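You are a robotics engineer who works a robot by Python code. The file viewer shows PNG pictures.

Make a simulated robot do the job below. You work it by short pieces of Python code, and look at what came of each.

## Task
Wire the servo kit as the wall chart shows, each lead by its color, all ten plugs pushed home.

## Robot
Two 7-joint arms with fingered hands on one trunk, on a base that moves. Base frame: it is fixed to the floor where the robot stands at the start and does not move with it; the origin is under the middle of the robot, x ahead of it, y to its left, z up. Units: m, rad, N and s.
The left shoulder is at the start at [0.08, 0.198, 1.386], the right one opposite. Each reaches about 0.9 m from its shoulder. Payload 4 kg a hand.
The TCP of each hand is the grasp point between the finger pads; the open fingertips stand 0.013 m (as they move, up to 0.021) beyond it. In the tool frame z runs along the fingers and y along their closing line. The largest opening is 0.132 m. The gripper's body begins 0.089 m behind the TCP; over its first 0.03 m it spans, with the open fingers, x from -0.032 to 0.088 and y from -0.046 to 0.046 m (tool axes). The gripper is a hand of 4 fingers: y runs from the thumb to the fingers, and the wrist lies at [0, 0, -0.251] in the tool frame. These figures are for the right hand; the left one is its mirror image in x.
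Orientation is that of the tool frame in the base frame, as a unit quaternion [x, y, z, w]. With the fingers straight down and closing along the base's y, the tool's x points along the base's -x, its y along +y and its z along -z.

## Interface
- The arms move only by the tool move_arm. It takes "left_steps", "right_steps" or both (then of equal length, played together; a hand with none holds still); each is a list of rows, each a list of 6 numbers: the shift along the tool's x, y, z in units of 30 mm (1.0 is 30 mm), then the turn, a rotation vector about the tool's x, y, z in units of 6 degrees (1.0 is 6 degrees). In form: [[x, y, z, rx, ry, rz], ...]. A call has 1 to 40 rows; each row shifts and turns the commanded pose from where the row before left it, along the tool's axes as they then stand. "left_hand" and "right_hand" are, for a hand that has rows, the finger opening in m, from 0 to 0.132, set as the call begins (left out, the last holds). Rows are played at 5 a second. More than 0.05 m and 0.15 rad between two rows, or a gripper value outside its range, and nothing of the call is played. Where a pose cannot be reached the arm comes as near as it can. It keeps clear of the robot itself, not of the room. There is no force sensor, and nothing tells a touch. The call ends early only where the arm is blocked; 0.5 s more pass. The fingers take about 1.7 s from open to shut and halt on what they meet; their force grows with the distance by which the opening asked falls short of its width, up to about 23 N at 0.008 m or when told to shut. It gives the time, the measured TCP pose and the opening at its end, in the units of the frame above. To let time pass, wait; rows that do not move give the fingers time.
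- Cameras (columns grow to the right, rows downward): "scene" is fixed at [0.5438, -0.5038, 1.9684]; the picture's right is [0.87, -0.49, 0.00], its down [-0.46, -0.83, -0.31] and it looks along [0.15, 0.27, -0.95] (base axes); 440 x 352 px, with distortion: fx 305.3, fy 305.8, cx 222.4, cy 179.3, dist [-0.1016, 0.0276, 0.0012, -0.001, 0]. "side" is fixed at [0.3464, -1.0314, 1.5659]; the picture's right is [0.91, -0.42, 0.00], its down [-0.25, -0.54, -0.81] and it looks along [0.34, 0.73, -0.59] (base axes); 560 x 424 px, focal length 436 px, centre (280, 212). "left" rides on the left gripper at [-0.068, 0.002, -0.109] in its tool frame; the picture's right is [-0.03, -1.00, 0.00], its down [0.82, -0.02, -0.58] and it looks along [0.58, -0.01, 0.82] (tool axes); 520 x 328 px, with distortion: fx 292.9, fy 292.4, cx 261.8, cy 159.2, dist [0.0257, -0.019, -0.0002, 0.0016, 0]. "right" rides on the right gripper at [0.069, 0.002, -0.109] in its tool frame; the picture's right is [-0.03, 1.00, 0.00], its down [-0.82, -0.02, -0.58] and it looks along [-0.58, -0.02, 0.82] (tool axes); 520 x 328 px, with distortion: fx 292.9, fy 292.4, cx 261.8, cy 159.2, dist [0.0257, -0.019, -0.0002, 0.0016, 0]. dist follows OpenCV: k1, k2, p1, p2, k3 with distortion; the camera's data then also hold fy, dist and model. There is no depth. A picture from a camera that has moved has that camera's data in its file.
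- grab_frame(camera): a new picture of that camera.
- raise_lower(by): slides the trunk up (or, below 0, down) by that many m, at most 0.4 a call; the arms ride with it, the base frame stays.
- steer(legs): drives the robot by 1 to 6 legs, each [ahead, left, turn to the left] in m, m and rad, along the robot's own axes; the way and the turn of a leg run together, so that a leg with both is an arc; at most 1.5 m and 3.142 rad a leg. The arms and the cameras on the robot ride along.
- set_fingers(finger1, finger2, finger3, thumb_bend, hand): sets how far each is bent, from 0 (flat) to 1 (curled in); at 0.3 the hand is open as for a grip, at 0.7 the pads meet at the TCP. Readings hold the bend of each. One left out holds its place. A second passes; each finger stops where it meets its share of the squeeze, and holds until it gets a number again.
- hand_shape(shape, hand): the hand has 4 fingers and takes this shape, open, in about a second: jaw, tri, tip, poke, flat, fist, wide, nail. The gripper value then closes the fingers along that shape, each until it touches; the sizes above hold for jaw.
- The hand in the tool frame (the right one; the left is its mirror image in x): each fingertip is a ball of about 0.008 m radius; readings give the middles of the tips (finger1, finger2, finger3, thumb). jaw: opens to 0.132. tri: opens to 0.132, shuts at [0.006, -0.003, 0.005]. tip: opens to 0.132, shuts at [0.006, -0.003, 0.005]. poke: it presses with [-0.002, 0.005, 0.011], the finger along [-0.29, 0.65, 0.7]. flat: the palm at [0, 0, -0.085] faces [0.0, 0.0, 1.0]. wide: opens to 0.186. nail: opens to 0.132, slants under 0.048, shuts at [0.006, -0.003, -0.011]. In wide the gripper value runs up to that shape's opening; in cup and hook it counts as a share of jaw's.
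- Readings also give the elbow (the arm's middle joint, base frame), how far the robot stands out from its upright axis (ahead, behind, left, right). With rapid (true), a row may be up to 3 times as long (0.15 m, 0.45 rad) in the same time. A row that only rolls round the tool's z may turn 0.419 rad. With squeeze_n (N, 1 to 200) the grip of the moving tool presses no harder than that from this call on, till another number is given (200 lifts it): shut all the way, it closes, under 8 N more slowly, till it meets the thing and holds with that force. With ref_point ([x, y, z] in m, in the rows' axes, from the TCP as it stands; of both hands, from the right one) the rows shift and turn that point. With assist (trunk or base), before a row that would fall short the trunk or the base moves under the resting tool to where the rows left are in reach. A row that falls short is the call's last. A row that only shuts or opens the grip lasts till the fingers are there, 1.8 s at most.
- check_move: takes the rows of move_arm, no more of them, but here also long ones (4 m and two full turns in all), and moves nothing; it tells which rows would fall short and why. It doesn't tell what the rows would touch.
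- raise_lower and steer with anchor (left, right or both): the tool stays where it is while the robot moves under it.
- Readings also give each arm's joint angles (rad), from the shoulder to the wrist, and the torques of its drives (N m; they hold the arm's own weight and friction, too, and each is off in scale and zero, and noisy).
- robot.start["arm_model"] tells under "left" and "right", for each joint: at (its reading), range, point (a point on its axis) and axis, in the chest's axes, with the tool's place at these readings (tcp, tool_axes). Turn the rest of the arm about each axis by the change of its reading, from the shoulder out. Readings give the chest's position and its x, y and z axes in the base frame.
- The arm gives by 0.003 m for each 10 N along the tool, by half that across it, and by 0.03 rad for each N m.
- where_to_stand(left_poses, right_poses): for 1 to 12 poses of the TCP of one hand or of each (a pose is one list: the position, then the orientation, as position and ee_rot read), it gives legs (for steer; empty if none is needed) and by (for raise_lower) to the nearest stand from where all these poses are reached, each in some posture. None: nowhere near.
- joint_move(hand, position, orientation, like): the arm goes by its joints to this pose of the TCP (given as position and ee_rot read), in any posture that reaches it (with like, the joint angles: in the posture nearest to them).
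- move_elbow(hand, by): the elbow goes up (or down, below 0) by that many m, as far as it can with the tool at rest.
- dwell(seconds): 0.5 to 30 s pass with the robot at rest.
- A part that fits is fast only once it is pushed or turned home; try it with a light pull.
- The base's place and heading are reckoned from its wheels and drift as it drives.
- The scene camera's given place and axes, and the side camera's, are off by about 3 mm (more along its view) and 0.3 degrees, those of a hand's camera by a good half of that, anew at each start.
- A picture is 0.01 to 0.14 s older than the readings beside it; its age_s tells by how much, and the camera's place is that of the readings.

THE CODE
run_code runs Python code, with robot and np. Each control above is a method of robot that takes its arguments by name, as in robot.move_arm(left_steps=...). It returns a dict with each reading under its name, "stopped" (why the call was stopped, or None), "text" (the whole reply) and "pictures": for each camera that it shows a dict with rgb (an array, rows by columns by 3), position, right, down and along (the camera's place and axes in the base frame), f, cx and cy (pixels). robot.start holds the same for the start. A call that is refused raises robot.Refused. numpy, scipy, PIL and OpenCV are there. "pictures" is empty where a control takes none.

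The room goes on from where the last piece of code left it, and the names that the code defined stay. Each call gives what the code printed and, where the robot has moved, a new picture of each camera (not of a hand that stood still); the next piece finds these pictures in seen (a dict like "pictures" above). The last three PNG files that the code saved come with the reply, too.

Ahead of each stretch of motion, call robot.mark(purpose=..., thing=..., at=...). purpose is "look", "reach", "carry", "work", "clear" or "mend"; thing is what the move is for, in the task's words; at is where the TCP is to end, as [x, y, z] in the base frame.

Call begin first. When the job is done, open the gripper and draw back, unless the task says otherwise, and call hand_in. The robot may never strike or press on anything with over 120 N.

Request:
begin()

```text
The code runs in /workdir/runs/start0.
clock: 0.0
left_position: [0.4523, 0.078, 0.9873]
left_ee_rot: [0.001, 1.0, 0.0, 0.0]
left_opening: 0.132
left_shape: jaw
left_bend: [0.3, 0.3, 0.3, 0.3]
left_fingertips: [[-0.0186, 0.0738, 0.0051], [0.0176, 0.074, 0.005], [0.0181, -0.0745, 0.0052], [-0.018, -0.0742, 0.0051]]
left_joint angles: [-0.309, -0.243, 1.016, 1.286, 1.859, 2.848, -2.545]
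left_joint torques: [-0.4, 9.95, 11.35, 6.89, -0.23, 0.15, 0.1]
left_elbow: [0.1787, 0.1634, 1.1309]
right_position: [0.304, -0.5272, 0.9856]
right_ee_rot: [0.0, 1.0, 0.001, -0.001]
right_opening: 0.1321
right_shape: jaw
right_bend: [0.3, 0.3, 0.3, 0.3]
right_fingertips: [[0.0179, 0.0733, 0.0052], [-0.0175, 0.0739, 0.0051], [-0.018, -0.0745, 0.0049], [0.0189, -0.0735, 0.0052]]
right_joint angles: [0.977, -0.374, 1.347, 0.956, 2.155, 2.501, -0.393]
right_joint torques: [-0.63, 9.76, 13.29, 6.13, 0.1, -0.06, -0.1]
right_elbow: [0.1346, -0.279, 1.163]
trunk travel left (down, up): [-0.795, 0.045]
robot x, y, heading: [0.005, -0.0006, 0.003]
stands out: [0.547, 0.275, 0.282, 0.61]
chest position: [0.0023, -0.0012, 1.3864]
chest axes: [[1.0, 0.0, -0.0015], [0.0, 1.0, 0.001], [0.0015, -0.001, 1.0]]
at 0 s; pictures: scene, right, left, side
```

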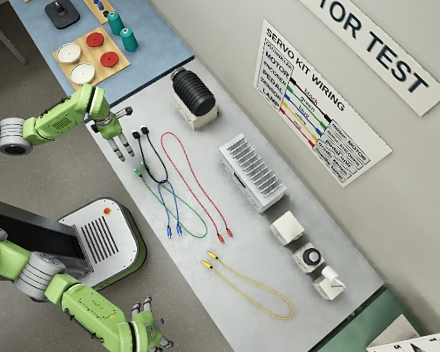

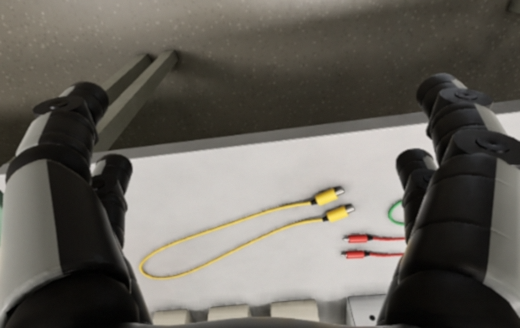

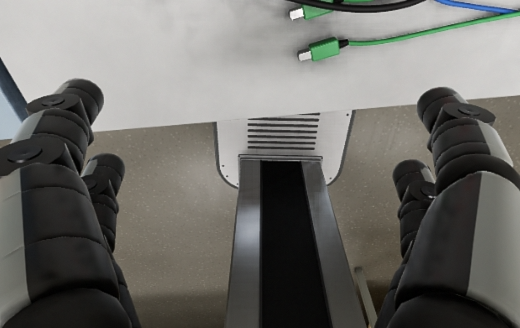

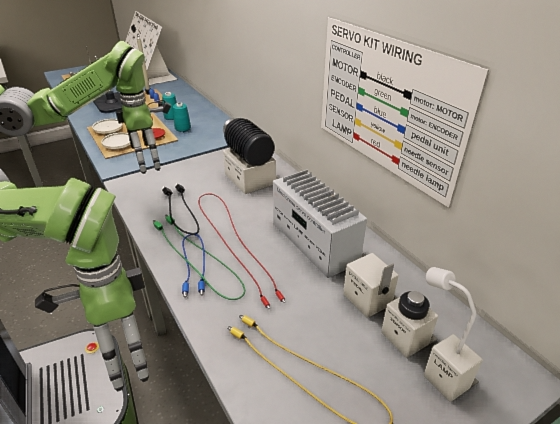

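```python
import numpy as np, cv2, os
from PIL import Image
print(robot.start.keys())
for k,v in robot.start.items():
    if k not in('pictures','text'): print(k,v)
P=robot.start['pictures']
for k,v in P.items():
    print(k,{a:(b if a!='rgb' else b.shape) for a,b in v.items()})
def up(img,box,s,name):
    x0,y0,x1,y1=box
    im=Image.fromarray(img[y0:y1,x0:x1]).resize(((x1-x0)*s,(y1-y0)*s),Image.LANCZOS); im.save(name)
up(P['side']['rgb'],(130,100,500,424),3,'a.png')
up(P['scene']['rgb'],(100,40,400,340),4,'b.png')
up(P['side']['rgb'],(310,10,500,220),5,'c.png')
```

```text
dict_keys(['stopped', 'text', 'clock', 'left_position', 'left_ee_rot', 'left_opening', 'left_shape', 'left_bend', 'left_fingertips', 'left_joint angles', 'left_joint torques', 'left_elbow', 'right_position', 'right_ee_rot', 'right_opening', 'right_shape', 'right_bend', 'right_fingertips', 'right_joint angles', 'right_joint torques', 'right_elbow', 'trunk travel left (down, up)', 'robot x, y, heading', 'stands out', 'chest position', 'chest axes', 'pictures', 'arm_model'])
stopped None
clock 0.0
left_position [0.4523, 0.078, 0.9873]
left_ee_rot [0.001, 1.0, 0.0, 0.0]
left_opening 0.132
left_shape jaw
left_bend [0.3, 0.3, 0.3, 0.3]
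left_fingertips [[-0.0186, 0.0738, 0.0051], [0.0176, 0.074, 0.005], [0.0181, -0.0745, 0.0052], [-0.018, -0.0742, 0.0051]]
left_joint angles [-0.309, -0.243, 1.016, 1.286, 1.859, 2.848, -2.545]
left_joint torques [-0.4, 9.95, 11.35, 6.89, -0.23, 0.15, 0.1]
left_elbow [0.1787, 0.1634, 1.1309]
right_position [0.304, -0.5272, 0.9856]
right_ee_rot [0.0, 1.0, 0.001, -0.001]
right_opening 0.1321
right_shape jaw
right_bend [0.3, 0.3, 0.3, 0.3]
right_fingertips [[0.0179, 0.0733, 0.0052], [-0.0175, 0.0739, 0.0051], [-0.018, -0.0745, 0.0049], [0.0189, -0.0735, 0.0052]]
right_joint angles [0.977, -0.374, 1.347, 0.956, 2.155, 2.501, -0.393]
right_joint torques [-0.63, 9.76, 13.29, 6.13, 0.1, -0.06, -0.1]
right_elbow [0.1346, -0.279, 1.163]
trunk travel left (down, up) [-0.795, 0.045]
robot x, y, heading [0.005, -0.0006, 0.003]
stands out [0.547, 0.275, 0.282, 0.61]
chest position [0.0023, -0.0012, 1.3864]
chest axes [[1.0, 0.0, -0.0015], [0.0, 1.0, 0.001], [0.0015, -0.001, 1.0]]
arm_model {'left': {'at': [-0.3098, -0.2426, 1.01578, 1.28596, 1.85843, 2.84838, -2.54382], 'range': [[-1.8675, 1.8675], [-1.15192, 2.16421], [-0.45379, 1.65806], [0.03491, 2.56563], [-2.86234, 2.86234], [-2.86234, 2.86234], [-3.00197, 3.00197]], 'point': [[0.0778, 0.199, 0.1001], [0.0779, 0.1989, 0.0001], [0.0398, 0.2111, -0.163], [0.1762, 0.1674, -0.2578], [0.2744, 0.1359, -0.2437], [0.4487, 0.0802, -0.146], [0.4489, 0.08, -0.216]], 'axis': [[-0.0015, 0.001, 1.0], [-0.3048, -0.9524, 0.0005], [-0.3048, -0.9524, 0.0005], [-0.3048, -0.9524, 0.0005], [-0.8404, 0.2687, -0.4707], [-0.7176, 0.4879, 0.497], [-0.003, 0.0021, 1.0]], 'slides': [False, False, False, False, False, False, False], 'tcp': [0.4495, 0.0797, -0.3973], 'tool_axes': [[-1.0, -0.0006, -0.003], [-0.0006, 1.0, -0.0021], [0.003, -0.0021, -1.0]]}, 'right':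 {'at': [0.97773, -0.37385, 1.34809, 0.95609, 2.15618, 2.50193, -0.3927], 'range': [[-1.8675, 1.8675], [-1.15192, 2.16421], [-0.45379, 1.65806], [0.03491, 2.56563], [-2.86234, 2.86234], [-2.86234, 2.86234], [-3.00197, 3.00197]], 'point': [[0.0778, -0.196, 0.1005], [0.0779, -0.1961, 0.0005], [0.0439, -0.1454, -0.156], [0.1329, -0.2775, -0.2203], [0.1911, -0.3638, -0.2195], [0.2996, -0.5247, -0.1462], [0.2997, -0.5248, -0.2162]], 'axis': [[0.0015, -0.001, -1.0], [-0.8292, -0.5589, -0.0007], [-0.8292, -0.5589, -0.0007], [-0.8292, -0.5589, -0.0007], [0.5227, -0.7759, 0.3533], [0.8011, -0.3319, -0.4981], [0.0021, -0.0011, -1.0]], 'slides': [False, False, False, False, False, False, False], 'tcp': [0.3001, -0.525, -0.3975], 'tool_axes': [[-1.0, 0.0, -0.0021], [0.0, 1.0, -0.0011], [0.0021, -0.0011, -1.0]]}}
scene {'position': array([ 0.5438, -0.5038,  1.9684]), 'right': array([ 0.874, -0.486,  0.   ]), 'down': array([-0.4619, -0.8307, -0.3108]), 'along': array([ 0.151 ,  0.2716, -0.9505]), 'f': 305.3, 'cx': 222.4, 'cy': 179.3, 'fy': 305.8, 'dist': array([-0.1016,  0.0276,  0.0012, -0.001 ,  0.    ]), 'model': 'radial', 'age_s': 0.107, 'rgb': (352, 440, 3)}
right {'position': array([ 0.2338, -0.5262,  1.0953]), 'right': array([0.0249, 0.9997, 0.0012]), 'down': array([ 0.8169, -0.0211,  0.5764]), 'along': array([ 0.5763, -0.0135, -0.8172]), 'f': 292.9, 'cx': 261.8, 'cy': 159.2, 'fy': 292.4, 'dist': array([ 0.0257, -0.019 , -0.0002,  0.0016,  0.    ]), 'model': 'radial', 'age_s': 0.043, 'rgb': (328, 520, 3)}
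left {'position': array([0.5213, 0.0804, 1.096 ]), 'right': array([ 0.0262, -0.9997,  0.    ]), 'down': array([-0.8158, -0.0214,  0.578 ]), 'along': array([-0.5778, -0.0152, -0.816 ]), 'f': 292.9, 'cx': 261.8, 'cy': 159.2, 'fy': 292.4, 'dist': array([ 0.0257, -0.019 , -0.0002,  0.0016,  0.    ]), 'model': 'radial', 'age_s': 0.03, 'rgb': (328, 520, 3)}
side {'position': array([ 0.3464, -1.0314,  1.5659]), 'right': array([ 0.9069, -0.4214,  0.    ]), 'down': array([-0.2491, -0.5361, -0.8065]), 'along': array([ 0.3399,  0.7314, -0.5912]), 'f': 435.5, 'cx': 280.0, 'cy': 212.0, 'age_s': 0.055, 'rgb': (424, 560, 3)}
at 0 s; pictures: a.png, b.png, c.png
```

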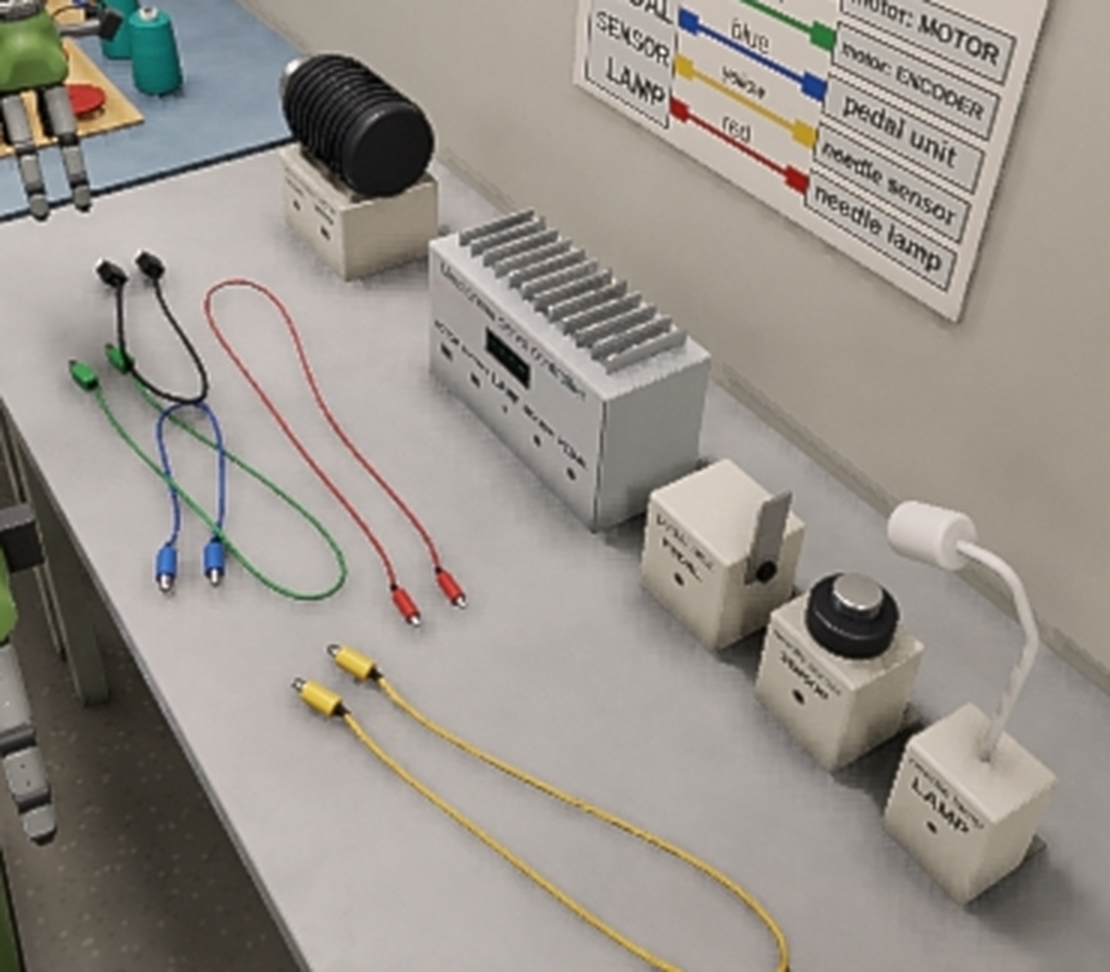

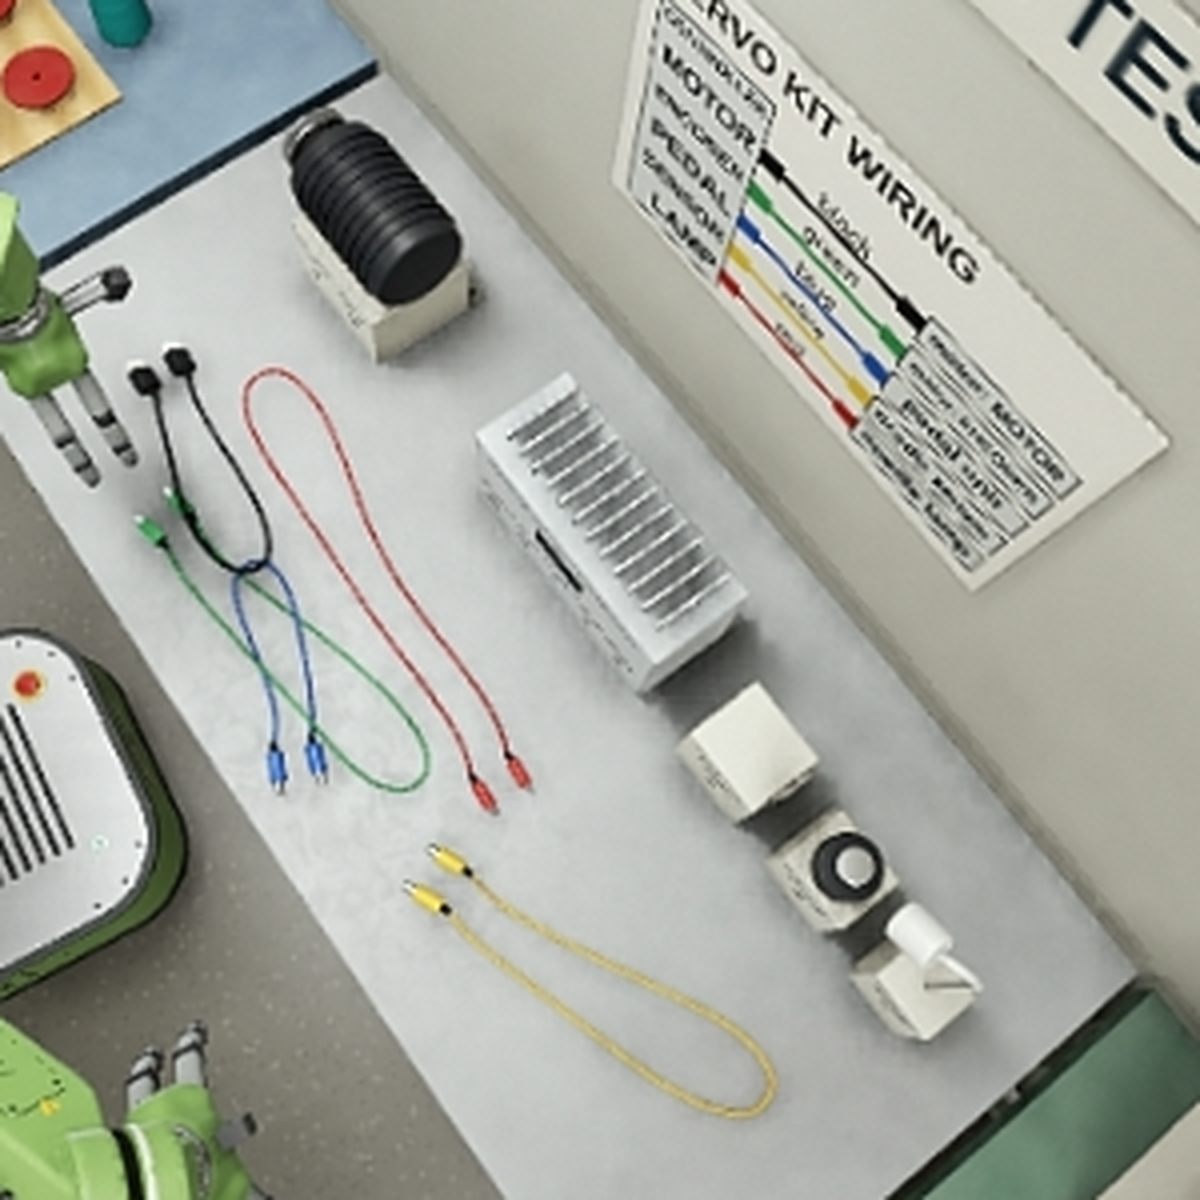

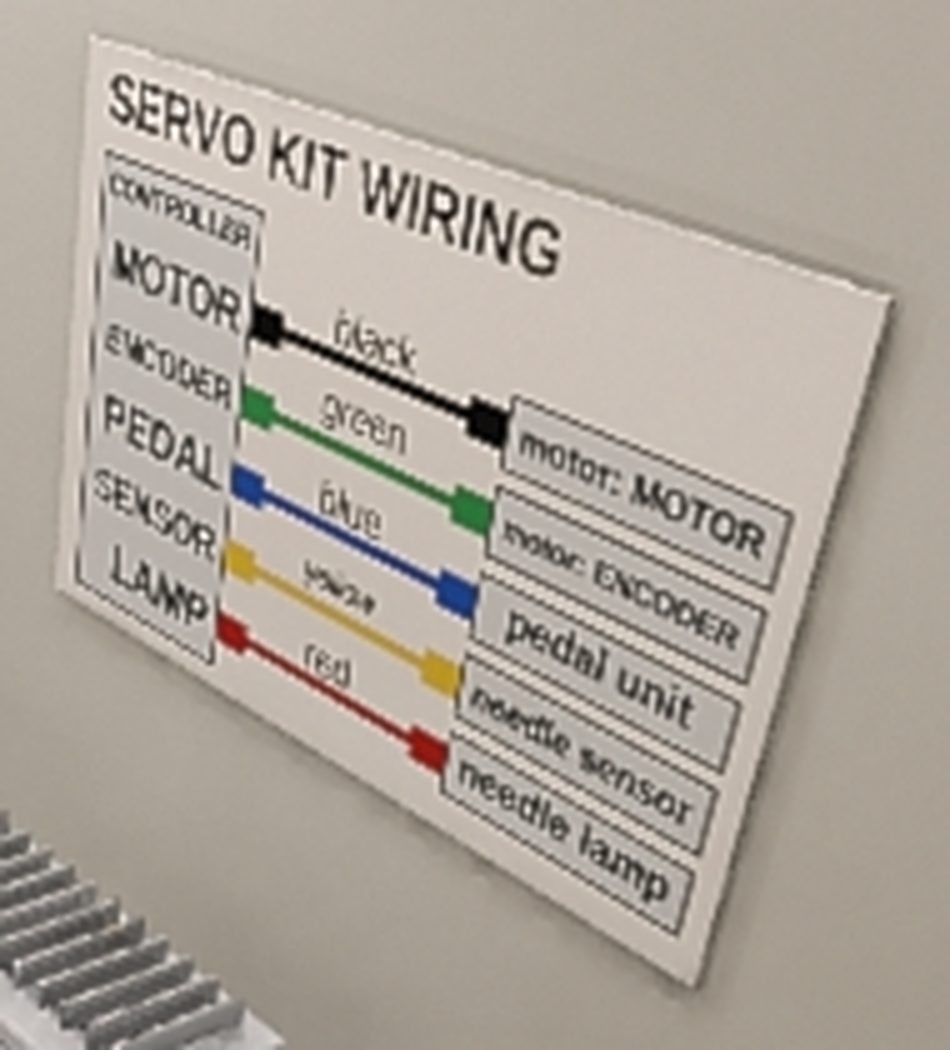

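```python
from scipy.spatial.transform import Rotation as Rot
from PIL import ImageDraw
def camR(c):
    R=np.array([c['right'],c['down'],c['along']],float)
    u,s,vt=np.linalg.svd(R); return u@vt
def camK(c):
    return np.array([[c['f'],0,c['cx']],[0,c.get('fy',c['f']),c['cy']],[0,0,1.]])
def camD(c): return np.array(c.get('dist',np.zeros(5)),float)
def proj(c,X):
    X=np.atleast_2d(np.array(X,float)); Xc=(X-np.array(c['position']))@camR(c).T
    uv,_=cv2.projectPoints(Xc,np.zeros(3),np.zeros(3),camK(c),camD(c)); 
    uv=uv.reshape(-1,2); return uv[0] if len(uv)==1 else uv
def ray(c,uv):
    n=cv2.undistortPointsIter(np.array([[uv]],float),camK(c),camD(c),None,None,(3,50,1e-10)).ravel()
    d=camR(c).T@np.array([n[0],n[1],1.]); return np.array(c['position'],float),d/np.linalg.norm(d)
def onplane(c,uv,p0,n):
    o,d=ray(c,uv); n=np.array(n,float); return o+d*((np.array(p0)-o)@n)/(d@n)
def onz(c,uv,z): return onplane(c,uv,[0,0,z],[0,0,1])
def tri(obs):
    A=np.zeros((3,3));b=np.zeros(3)
    for c,uv in obs:
        o,d=ray(c,uv); M=np.eye(3)-np.outer(d,d); A+=M;b+=M@o
    X=np.linalg.solve(A,b)
    return X,[np.round(proj(c,X)-np.array(uv),1) for c,uv in obs]
def zoom(c,box,s,name=None,grid=10,marks=None,gain=1.0,gamma=1.0):
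    img=c['rgb'] if isinstance(c,dict) else c
    x0,y0,x1,y1=[int(v) for v in box]
    x0=max(x0,0);y0=max(y0,0);x1=min(x1,img.shape[1]);y1=min(y1,img.shape[0])
    a=img[y0:y1,x0:x1].astype(float)/255
    a=np.clip((a*gain),0,1)**gamma
    im=Image.fromarray((a*255).astype(np.uint8)).resize(((x1-x0)*s,(y1-y0)*s),Image.BICUBIC)
    d=ImageDraw.Draw(im)
    if grid:
        for x in range((x0//grid+1)*grid,x1,grid):
            X=(x-x0+.5)*s; d.line([(X,0),(X,7)],fill=(255,0,255)); d.text((X+2,7),str(x),fill=(255,0,255))
            for y in range((y0//grid+1)*grid,y1,grid):
                Y=(y-y0+.5)*s; d.point([(X,Y),(X+1,Y),(X,Y+1),(X-1,Y),(X,Y-1)],fill=(255,0,255))
        for y in range((y0//grid+1)*grid,y1,grid):
            Y=(y-y0+.5)*s; d.line([(0,Y),(7,Y)],fill=(255,0,255)); d.text((9,Y-5),str(y),fill=(255,0,255))
    if marks is not None:
        for m in np.atleast_2d(marks):
            X=(m[0]-x0+.5)*s;Y=(m[1]-y0+.5)*s
            d.line([(X-5,Y),(X+5,Y)],fill=(0,255,255)); d.line([(X,Y-5),(X,Y+5)],fill=(0,255,255))
    if name: im.save(name)
    return im
P0=robot.start['pictures']
np.set_printoptions(precision=4,suppress=True,linewidth=150)
zoom(P0['side'],(215,110,375,290),7,'a.png')
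zoom(P0['side'],(335,245,495,405),7,'b.png')
zoom(P0['scene'],(160,60,355,310),5,'c.png')
```

```text
at 0 s; pictures: a.png, b.png, c.png
```

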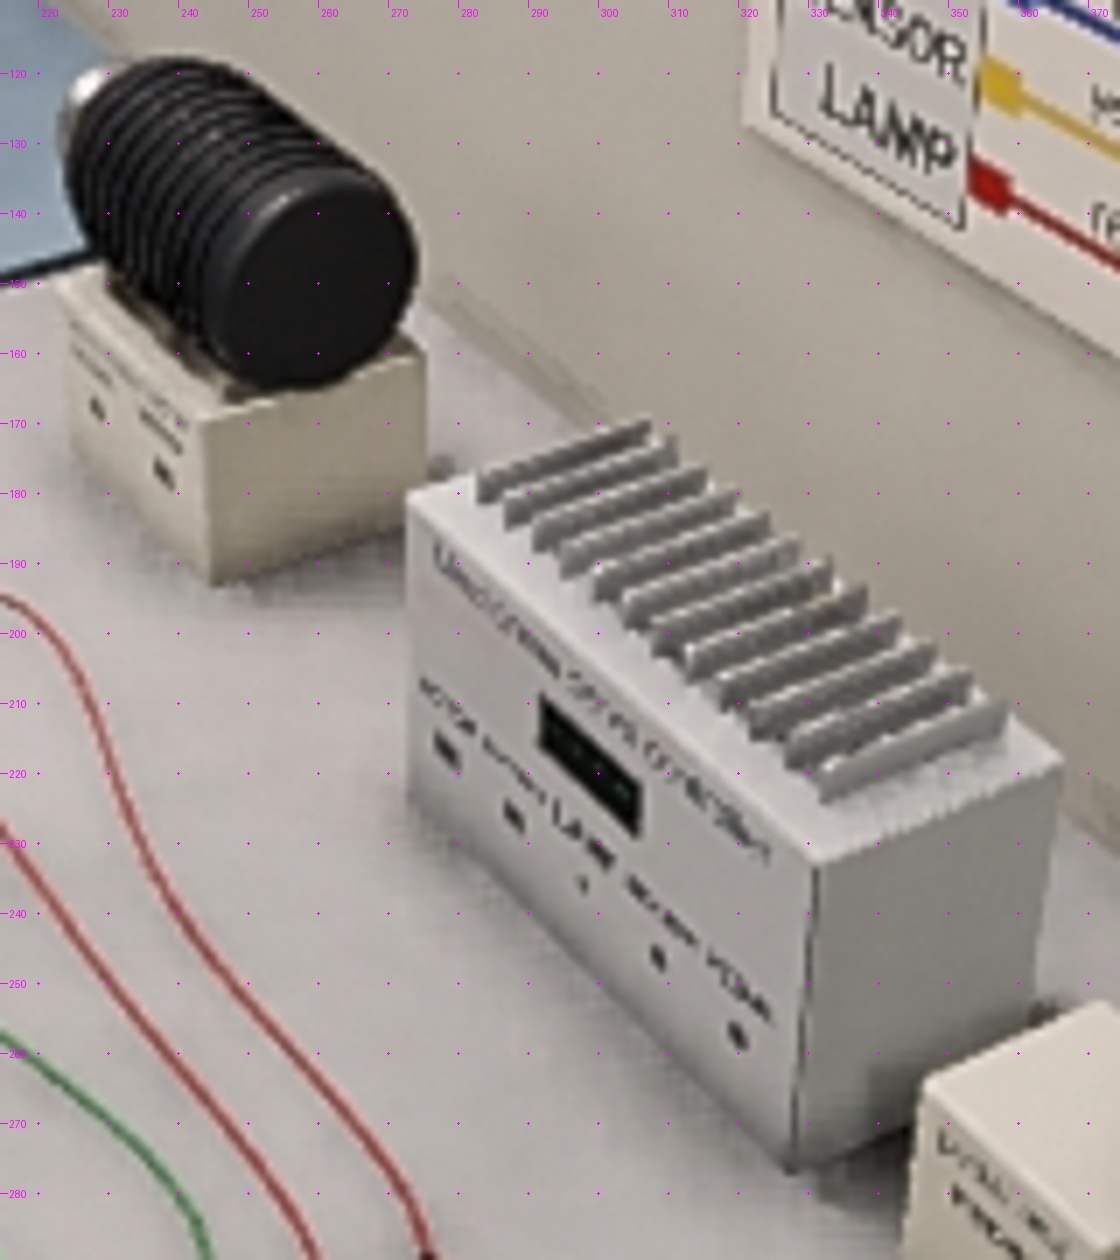

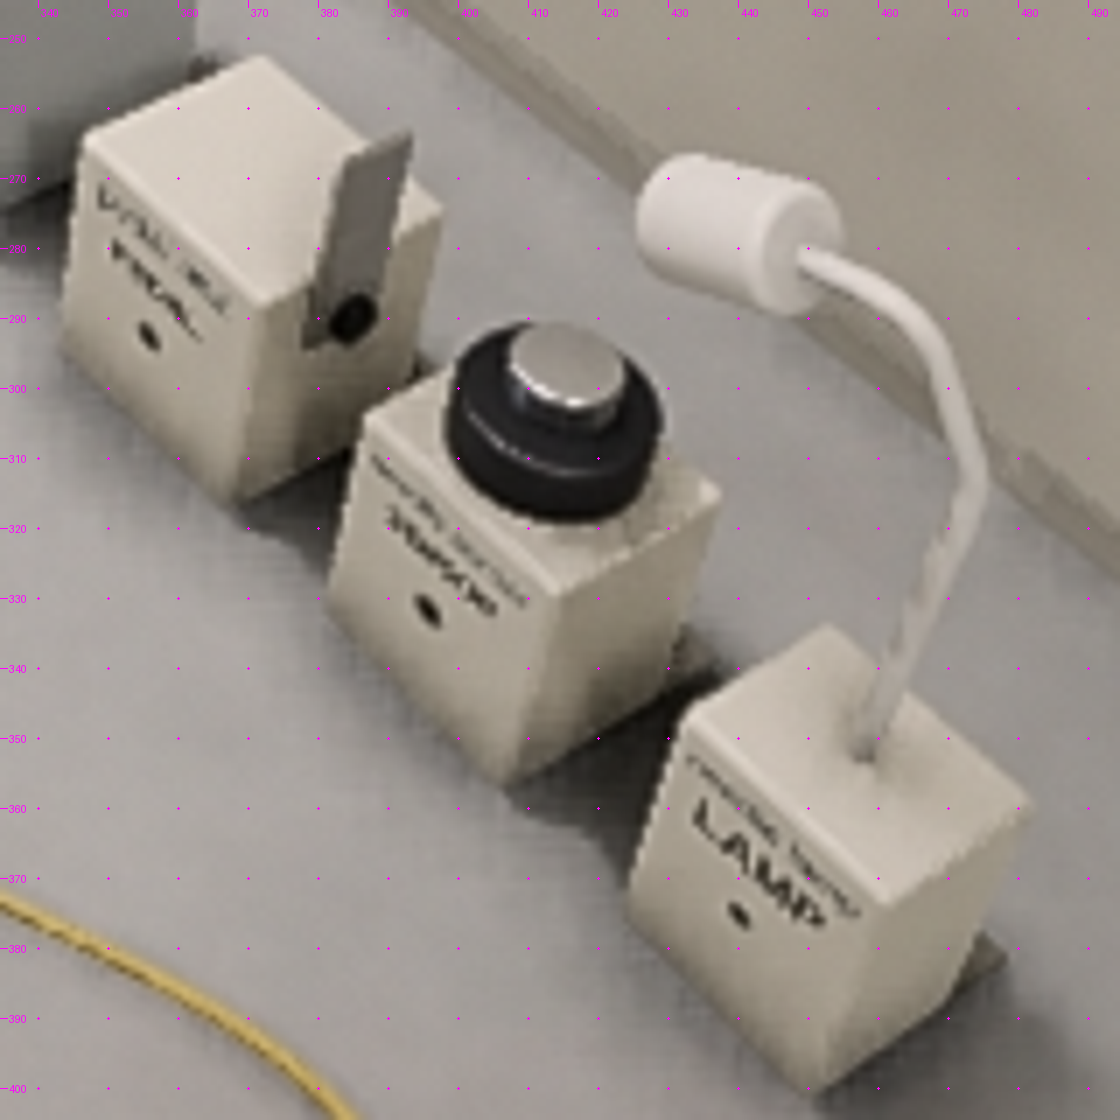

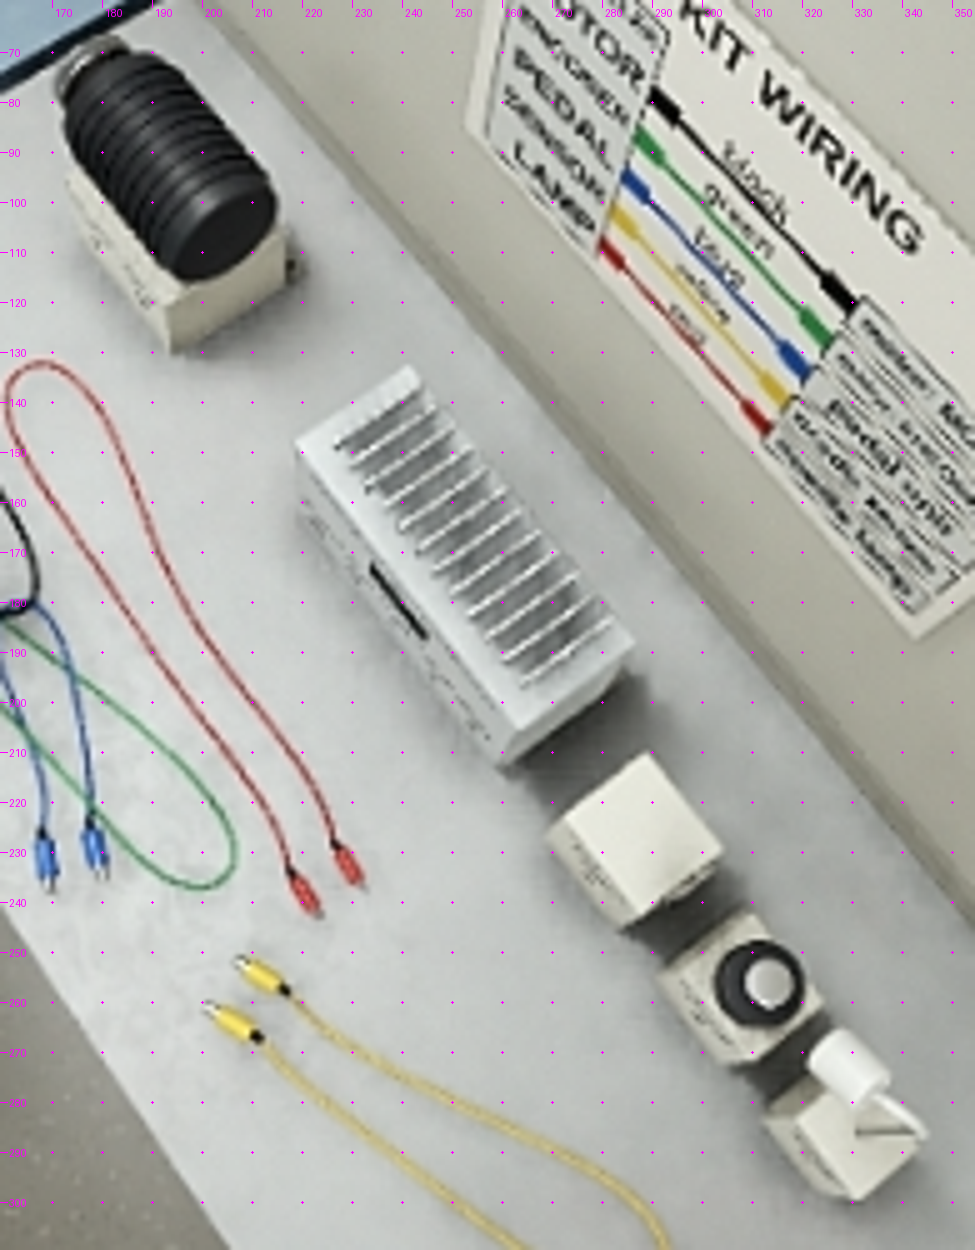

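```python
S=P0['side'];C=P0['scene']
def T(name,s,c):
    X,e=tri([(S,s),(C,c)]); print(name,X,e); return X
T('ctrl top FL',(272.5,180),(218.3,148))
T('ctrl top FR',(331,233),(263.5,207))
T('ctrl top BR',(366.5,218),(286.5,188))
T('ctrl bot FR',(327.8,277),(260.5,213))
T('ped top FL',(346.3,264),(270.5,224.5))
T('ped top FR',(371.7,288),(285.5,243))
T('ped top BR',(397.7,274),(304,229))
T('ped top BL',(372,252.3),(289,210))
T('mot top FR',(243.5,169.5),(193.5,122))
T('mot bot FR',(245,193),(194,130))
T('lamp top FR',(461,374),(331,298.5))
T('lamp top BR',(482,359),(343.5,288))
zoom(S,(140,175,300,345),7,'a.png')
zoom(C,(120,115,240,275),7,'b.png')
zoom(P0['right'],(290,170,420,280),8,'c.png')
```

```text
ctrl top FL [ 0.758  -0.0914  0.9238] [array([-0.8,  0. ]), array([ 0.6, -0.1])]
ctrl top FR [ 0.7863 -0.3651  0.9263] [array([-0.3,  0. ]), array([ 0.2, -0. ])]
ctrl top BR [ 0.8971 -0.346   0.9217] [array([-0.7,  0.1]), array([ 0.5, -0. ])]
ctrl bot FR [ 0.7959 -0.3587  0.7741] [array([ 0.8, -0.1]), array([-0.5,  0. ])]
ped top FL [ 0.7892 -0.428   0.8799] [array([-2. ,  0.2]), array([ 1.3, -0.1])]
ped top FR [ 0.8026 -0.5106  0.8738] [array([-2.2,  0.2]), array([ 1.3, -0. ])]
ped top BR [ 0.8851 -0.4997  0.8727] [array([-0.4,  0. ]), array([ 0.2, -0. ])]
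ped top BL [ 0.8752 -0.4136  0.8723] [array([-0.3,  0. ]), array([ 0.2, -0. ])]
mot top FR [0.7356 0.0789 0.8715] [array([-0.4,  0. ]), array([ 0.3, -0. ])]
mot bot FR [0.7388 0.094  0.7735] [array([-1.2,  0. ]), array([ 0.9, -0.1])]
lamp top FR [ 0.8383 -0.7497  0.8629] [array([-0.3,  0. ]), array([0.1, 0. ])]
lamp top BR [ 0.8959 -0.7429  0.8643] [array([-0.1,  0. ]), array([0., 0.])]
at 0 s; pictures: a.png, b.png, c.png
```

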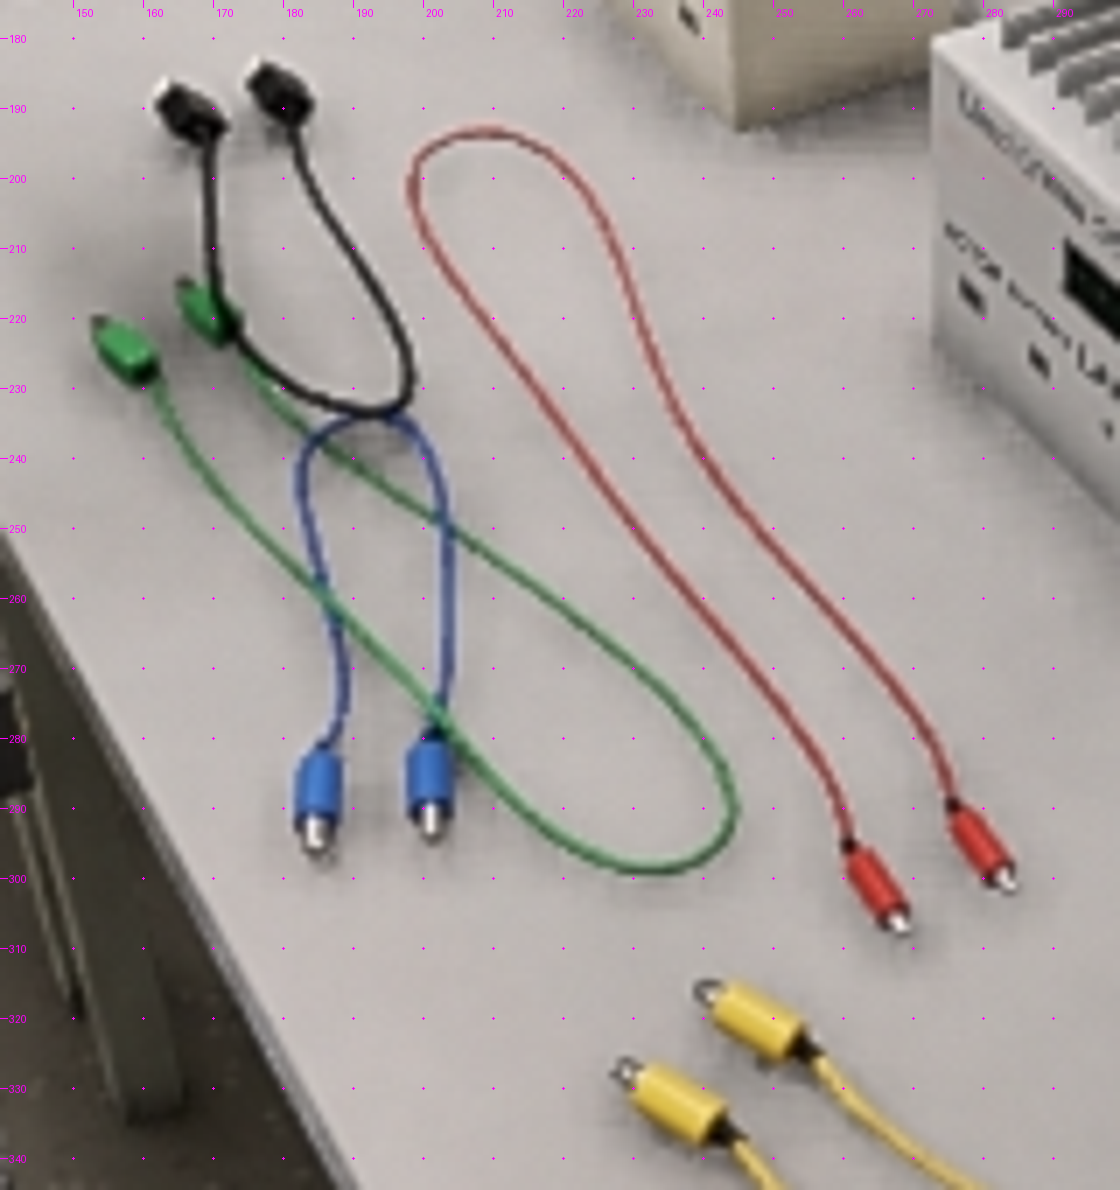

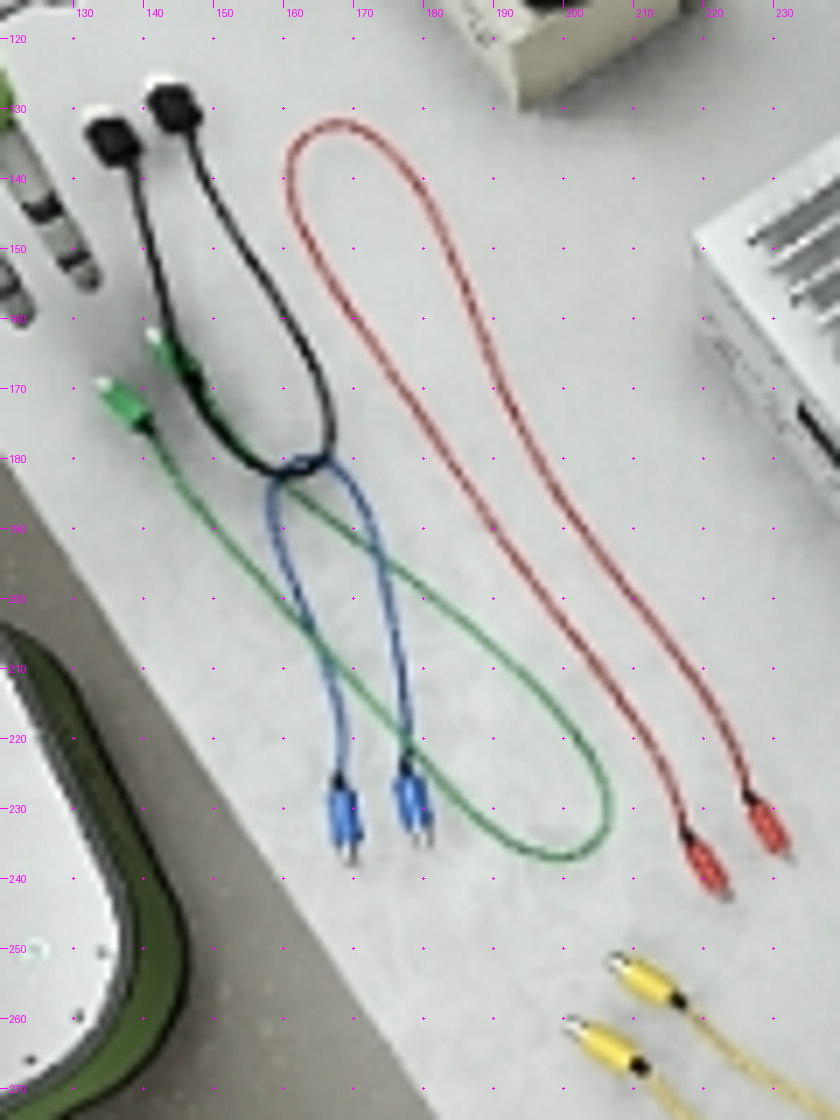

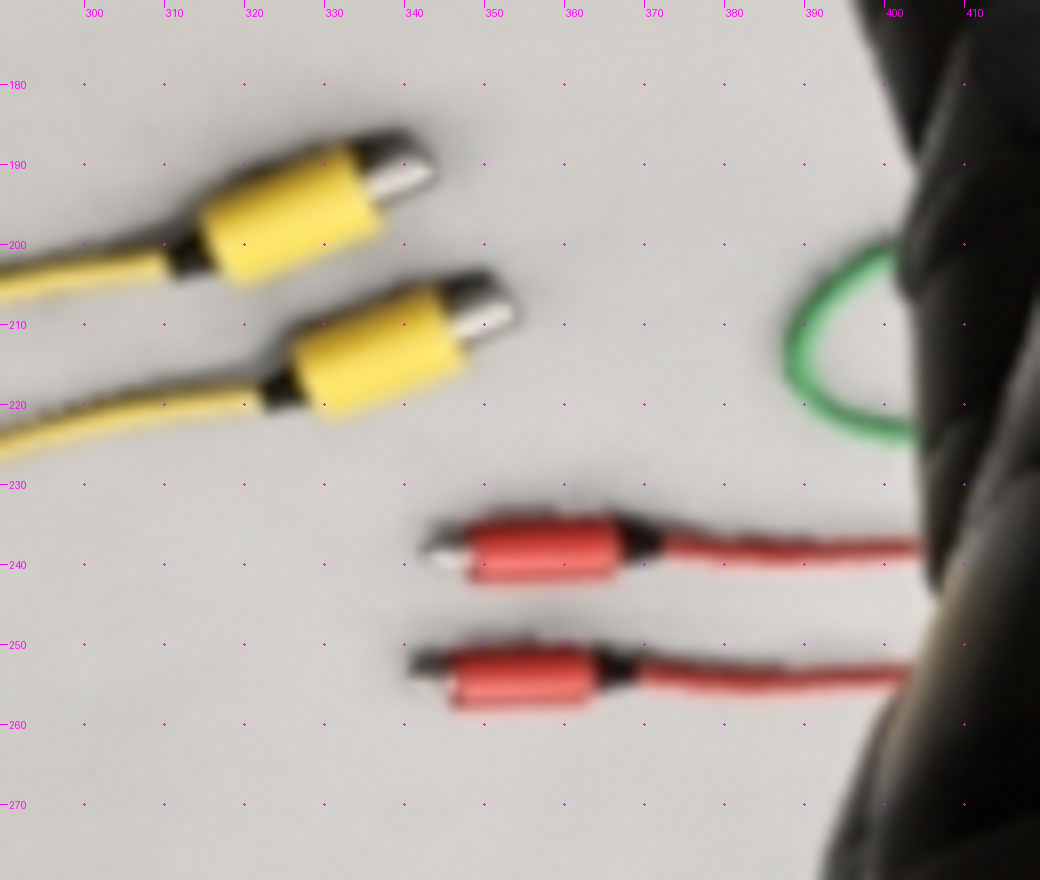

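```python
Rr=P0['right'];L=P0['left']
zoom(L,(270,0,400,80),8,'c.png')
print(tri([(S,(236.2,332.2)),(C,(206.3,264)),(Rr,(326,196.3))]))
print(tri([(S,(247.6,320.3)),(C,(212,254.3)),(Rr,(337,213.7))]))
print(tri([(S,(264.8,301)),(C,(220.3,238.3)),(Rr,(357.5,238))]))
print(tri([(S,(279.8,295.3)),(C,(229.2,232.6)),(Rr,(355,254.3))]))
print(tri([(S,(157.4,224.6)),(C,(137.3,172.2)),(L,(324.5,49))]))
print('blue',tri([(S,(185,287)),(C,(168.8,231.2))]),tri([(S,(200.8,285.3)),(C,(178.5,229))]))
print('black',tri([(S,(166.7,190.7)),(C,(135.6,134.8))]),tri([(S,(179.6,188)),(C,(144.3,130))]))
def ortho(c,z,x0=0.3,x1=1.05,y0=-0.9,y1=0.35,res=0.001):
    xs=np.arange(x1,x0,-res);ys=np.arange(y1,y0,-res)
    X,Y=np.meshgrid(xs,ys,indexing='ij')
    uv=proj(c,np.stack([X.ravel(),Y.ravel(),np.full(X.size,z)],1)).reshape(X.shape+(2,)).astype(np.float32)
    im=Image.fromarray(cv2.remap(c['rgb'],uv[...,0],uv[...,1],cv2.INTER_CUBIC))
    d=ImageDraw.Draw(im)
    st=0.1 if res>0.0006 else 0.02
    for x in np.arange(np.ceil(x0/st)*st,x1,st):
        d.text((0,(x1-x)/res-5),'%.2f'%x,fill=(255,0,255))
        for y in np.arange(np.ceil(y0/st)*st,y1,st):
            u,v=(y1-y)/res,(x1-x)/res; d.line([(u-2,v),(u+2,v)],fill=(255,0,255));d.line([(u,v-2),(u,v+2)],fill=(255,0,255))
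    for y in np.arange(np.ceil(y0/st)*st,y1,st): d.text(((y1-y)/res-10,0),'%.2f'%y,fill=(255,0,255))
    return im
ortho(S,0.78).save('a.png');ortho(C,0.78).save('b.png')
```

```text
(array([ 0.5175, -0.4351,  0.788 ]), [array([-0.1,  0.8]), array([1.1, 1.3]), array([5.3, 0.3])])
(array([ 0.5532, -0.4144,  0.7872]), [array([0.2, 0.7]), array([1.1, 1.4]), array([5.6, 0.2])])
(array([ 0.6109, -0.3758,  0.7851]), [array([-0.2,  0.7]), array([1.2, 1. ]), array([4.5, 0.2])])
(array([ 0.6514, -0.3737,  0.7852]), [array([-0.1,  0.4]), array([1.2, 1.1]), array([ 4.2, -0. ])])
(array([0.4427, 0.0202, 0.7966]), [array([-0.7, -1.3]), array([1.3, 1.2]), array([-3.8,  1.4])])
blue (array([ 0.4498, -0.2507,  0.7872]), [array([-1.1,  0. ]), array([ 0.7, -0.1])]) (array([ 0.4866, -0.2612,  0.7869]), [array([-1.,  0.]), array([ 0.6, -0.1])])
black (array([0.506 , 0.1891, 0.7907]), [array([-1.2, -0.1]), array([ 0.9, -0.1])]) (array([0.5486, 0.1938, 0.7866]), [array([-1.3, -0. ]), array([ 1. , -0.1])])
at 0 s; pictures: c.png, a.png, b.png
```

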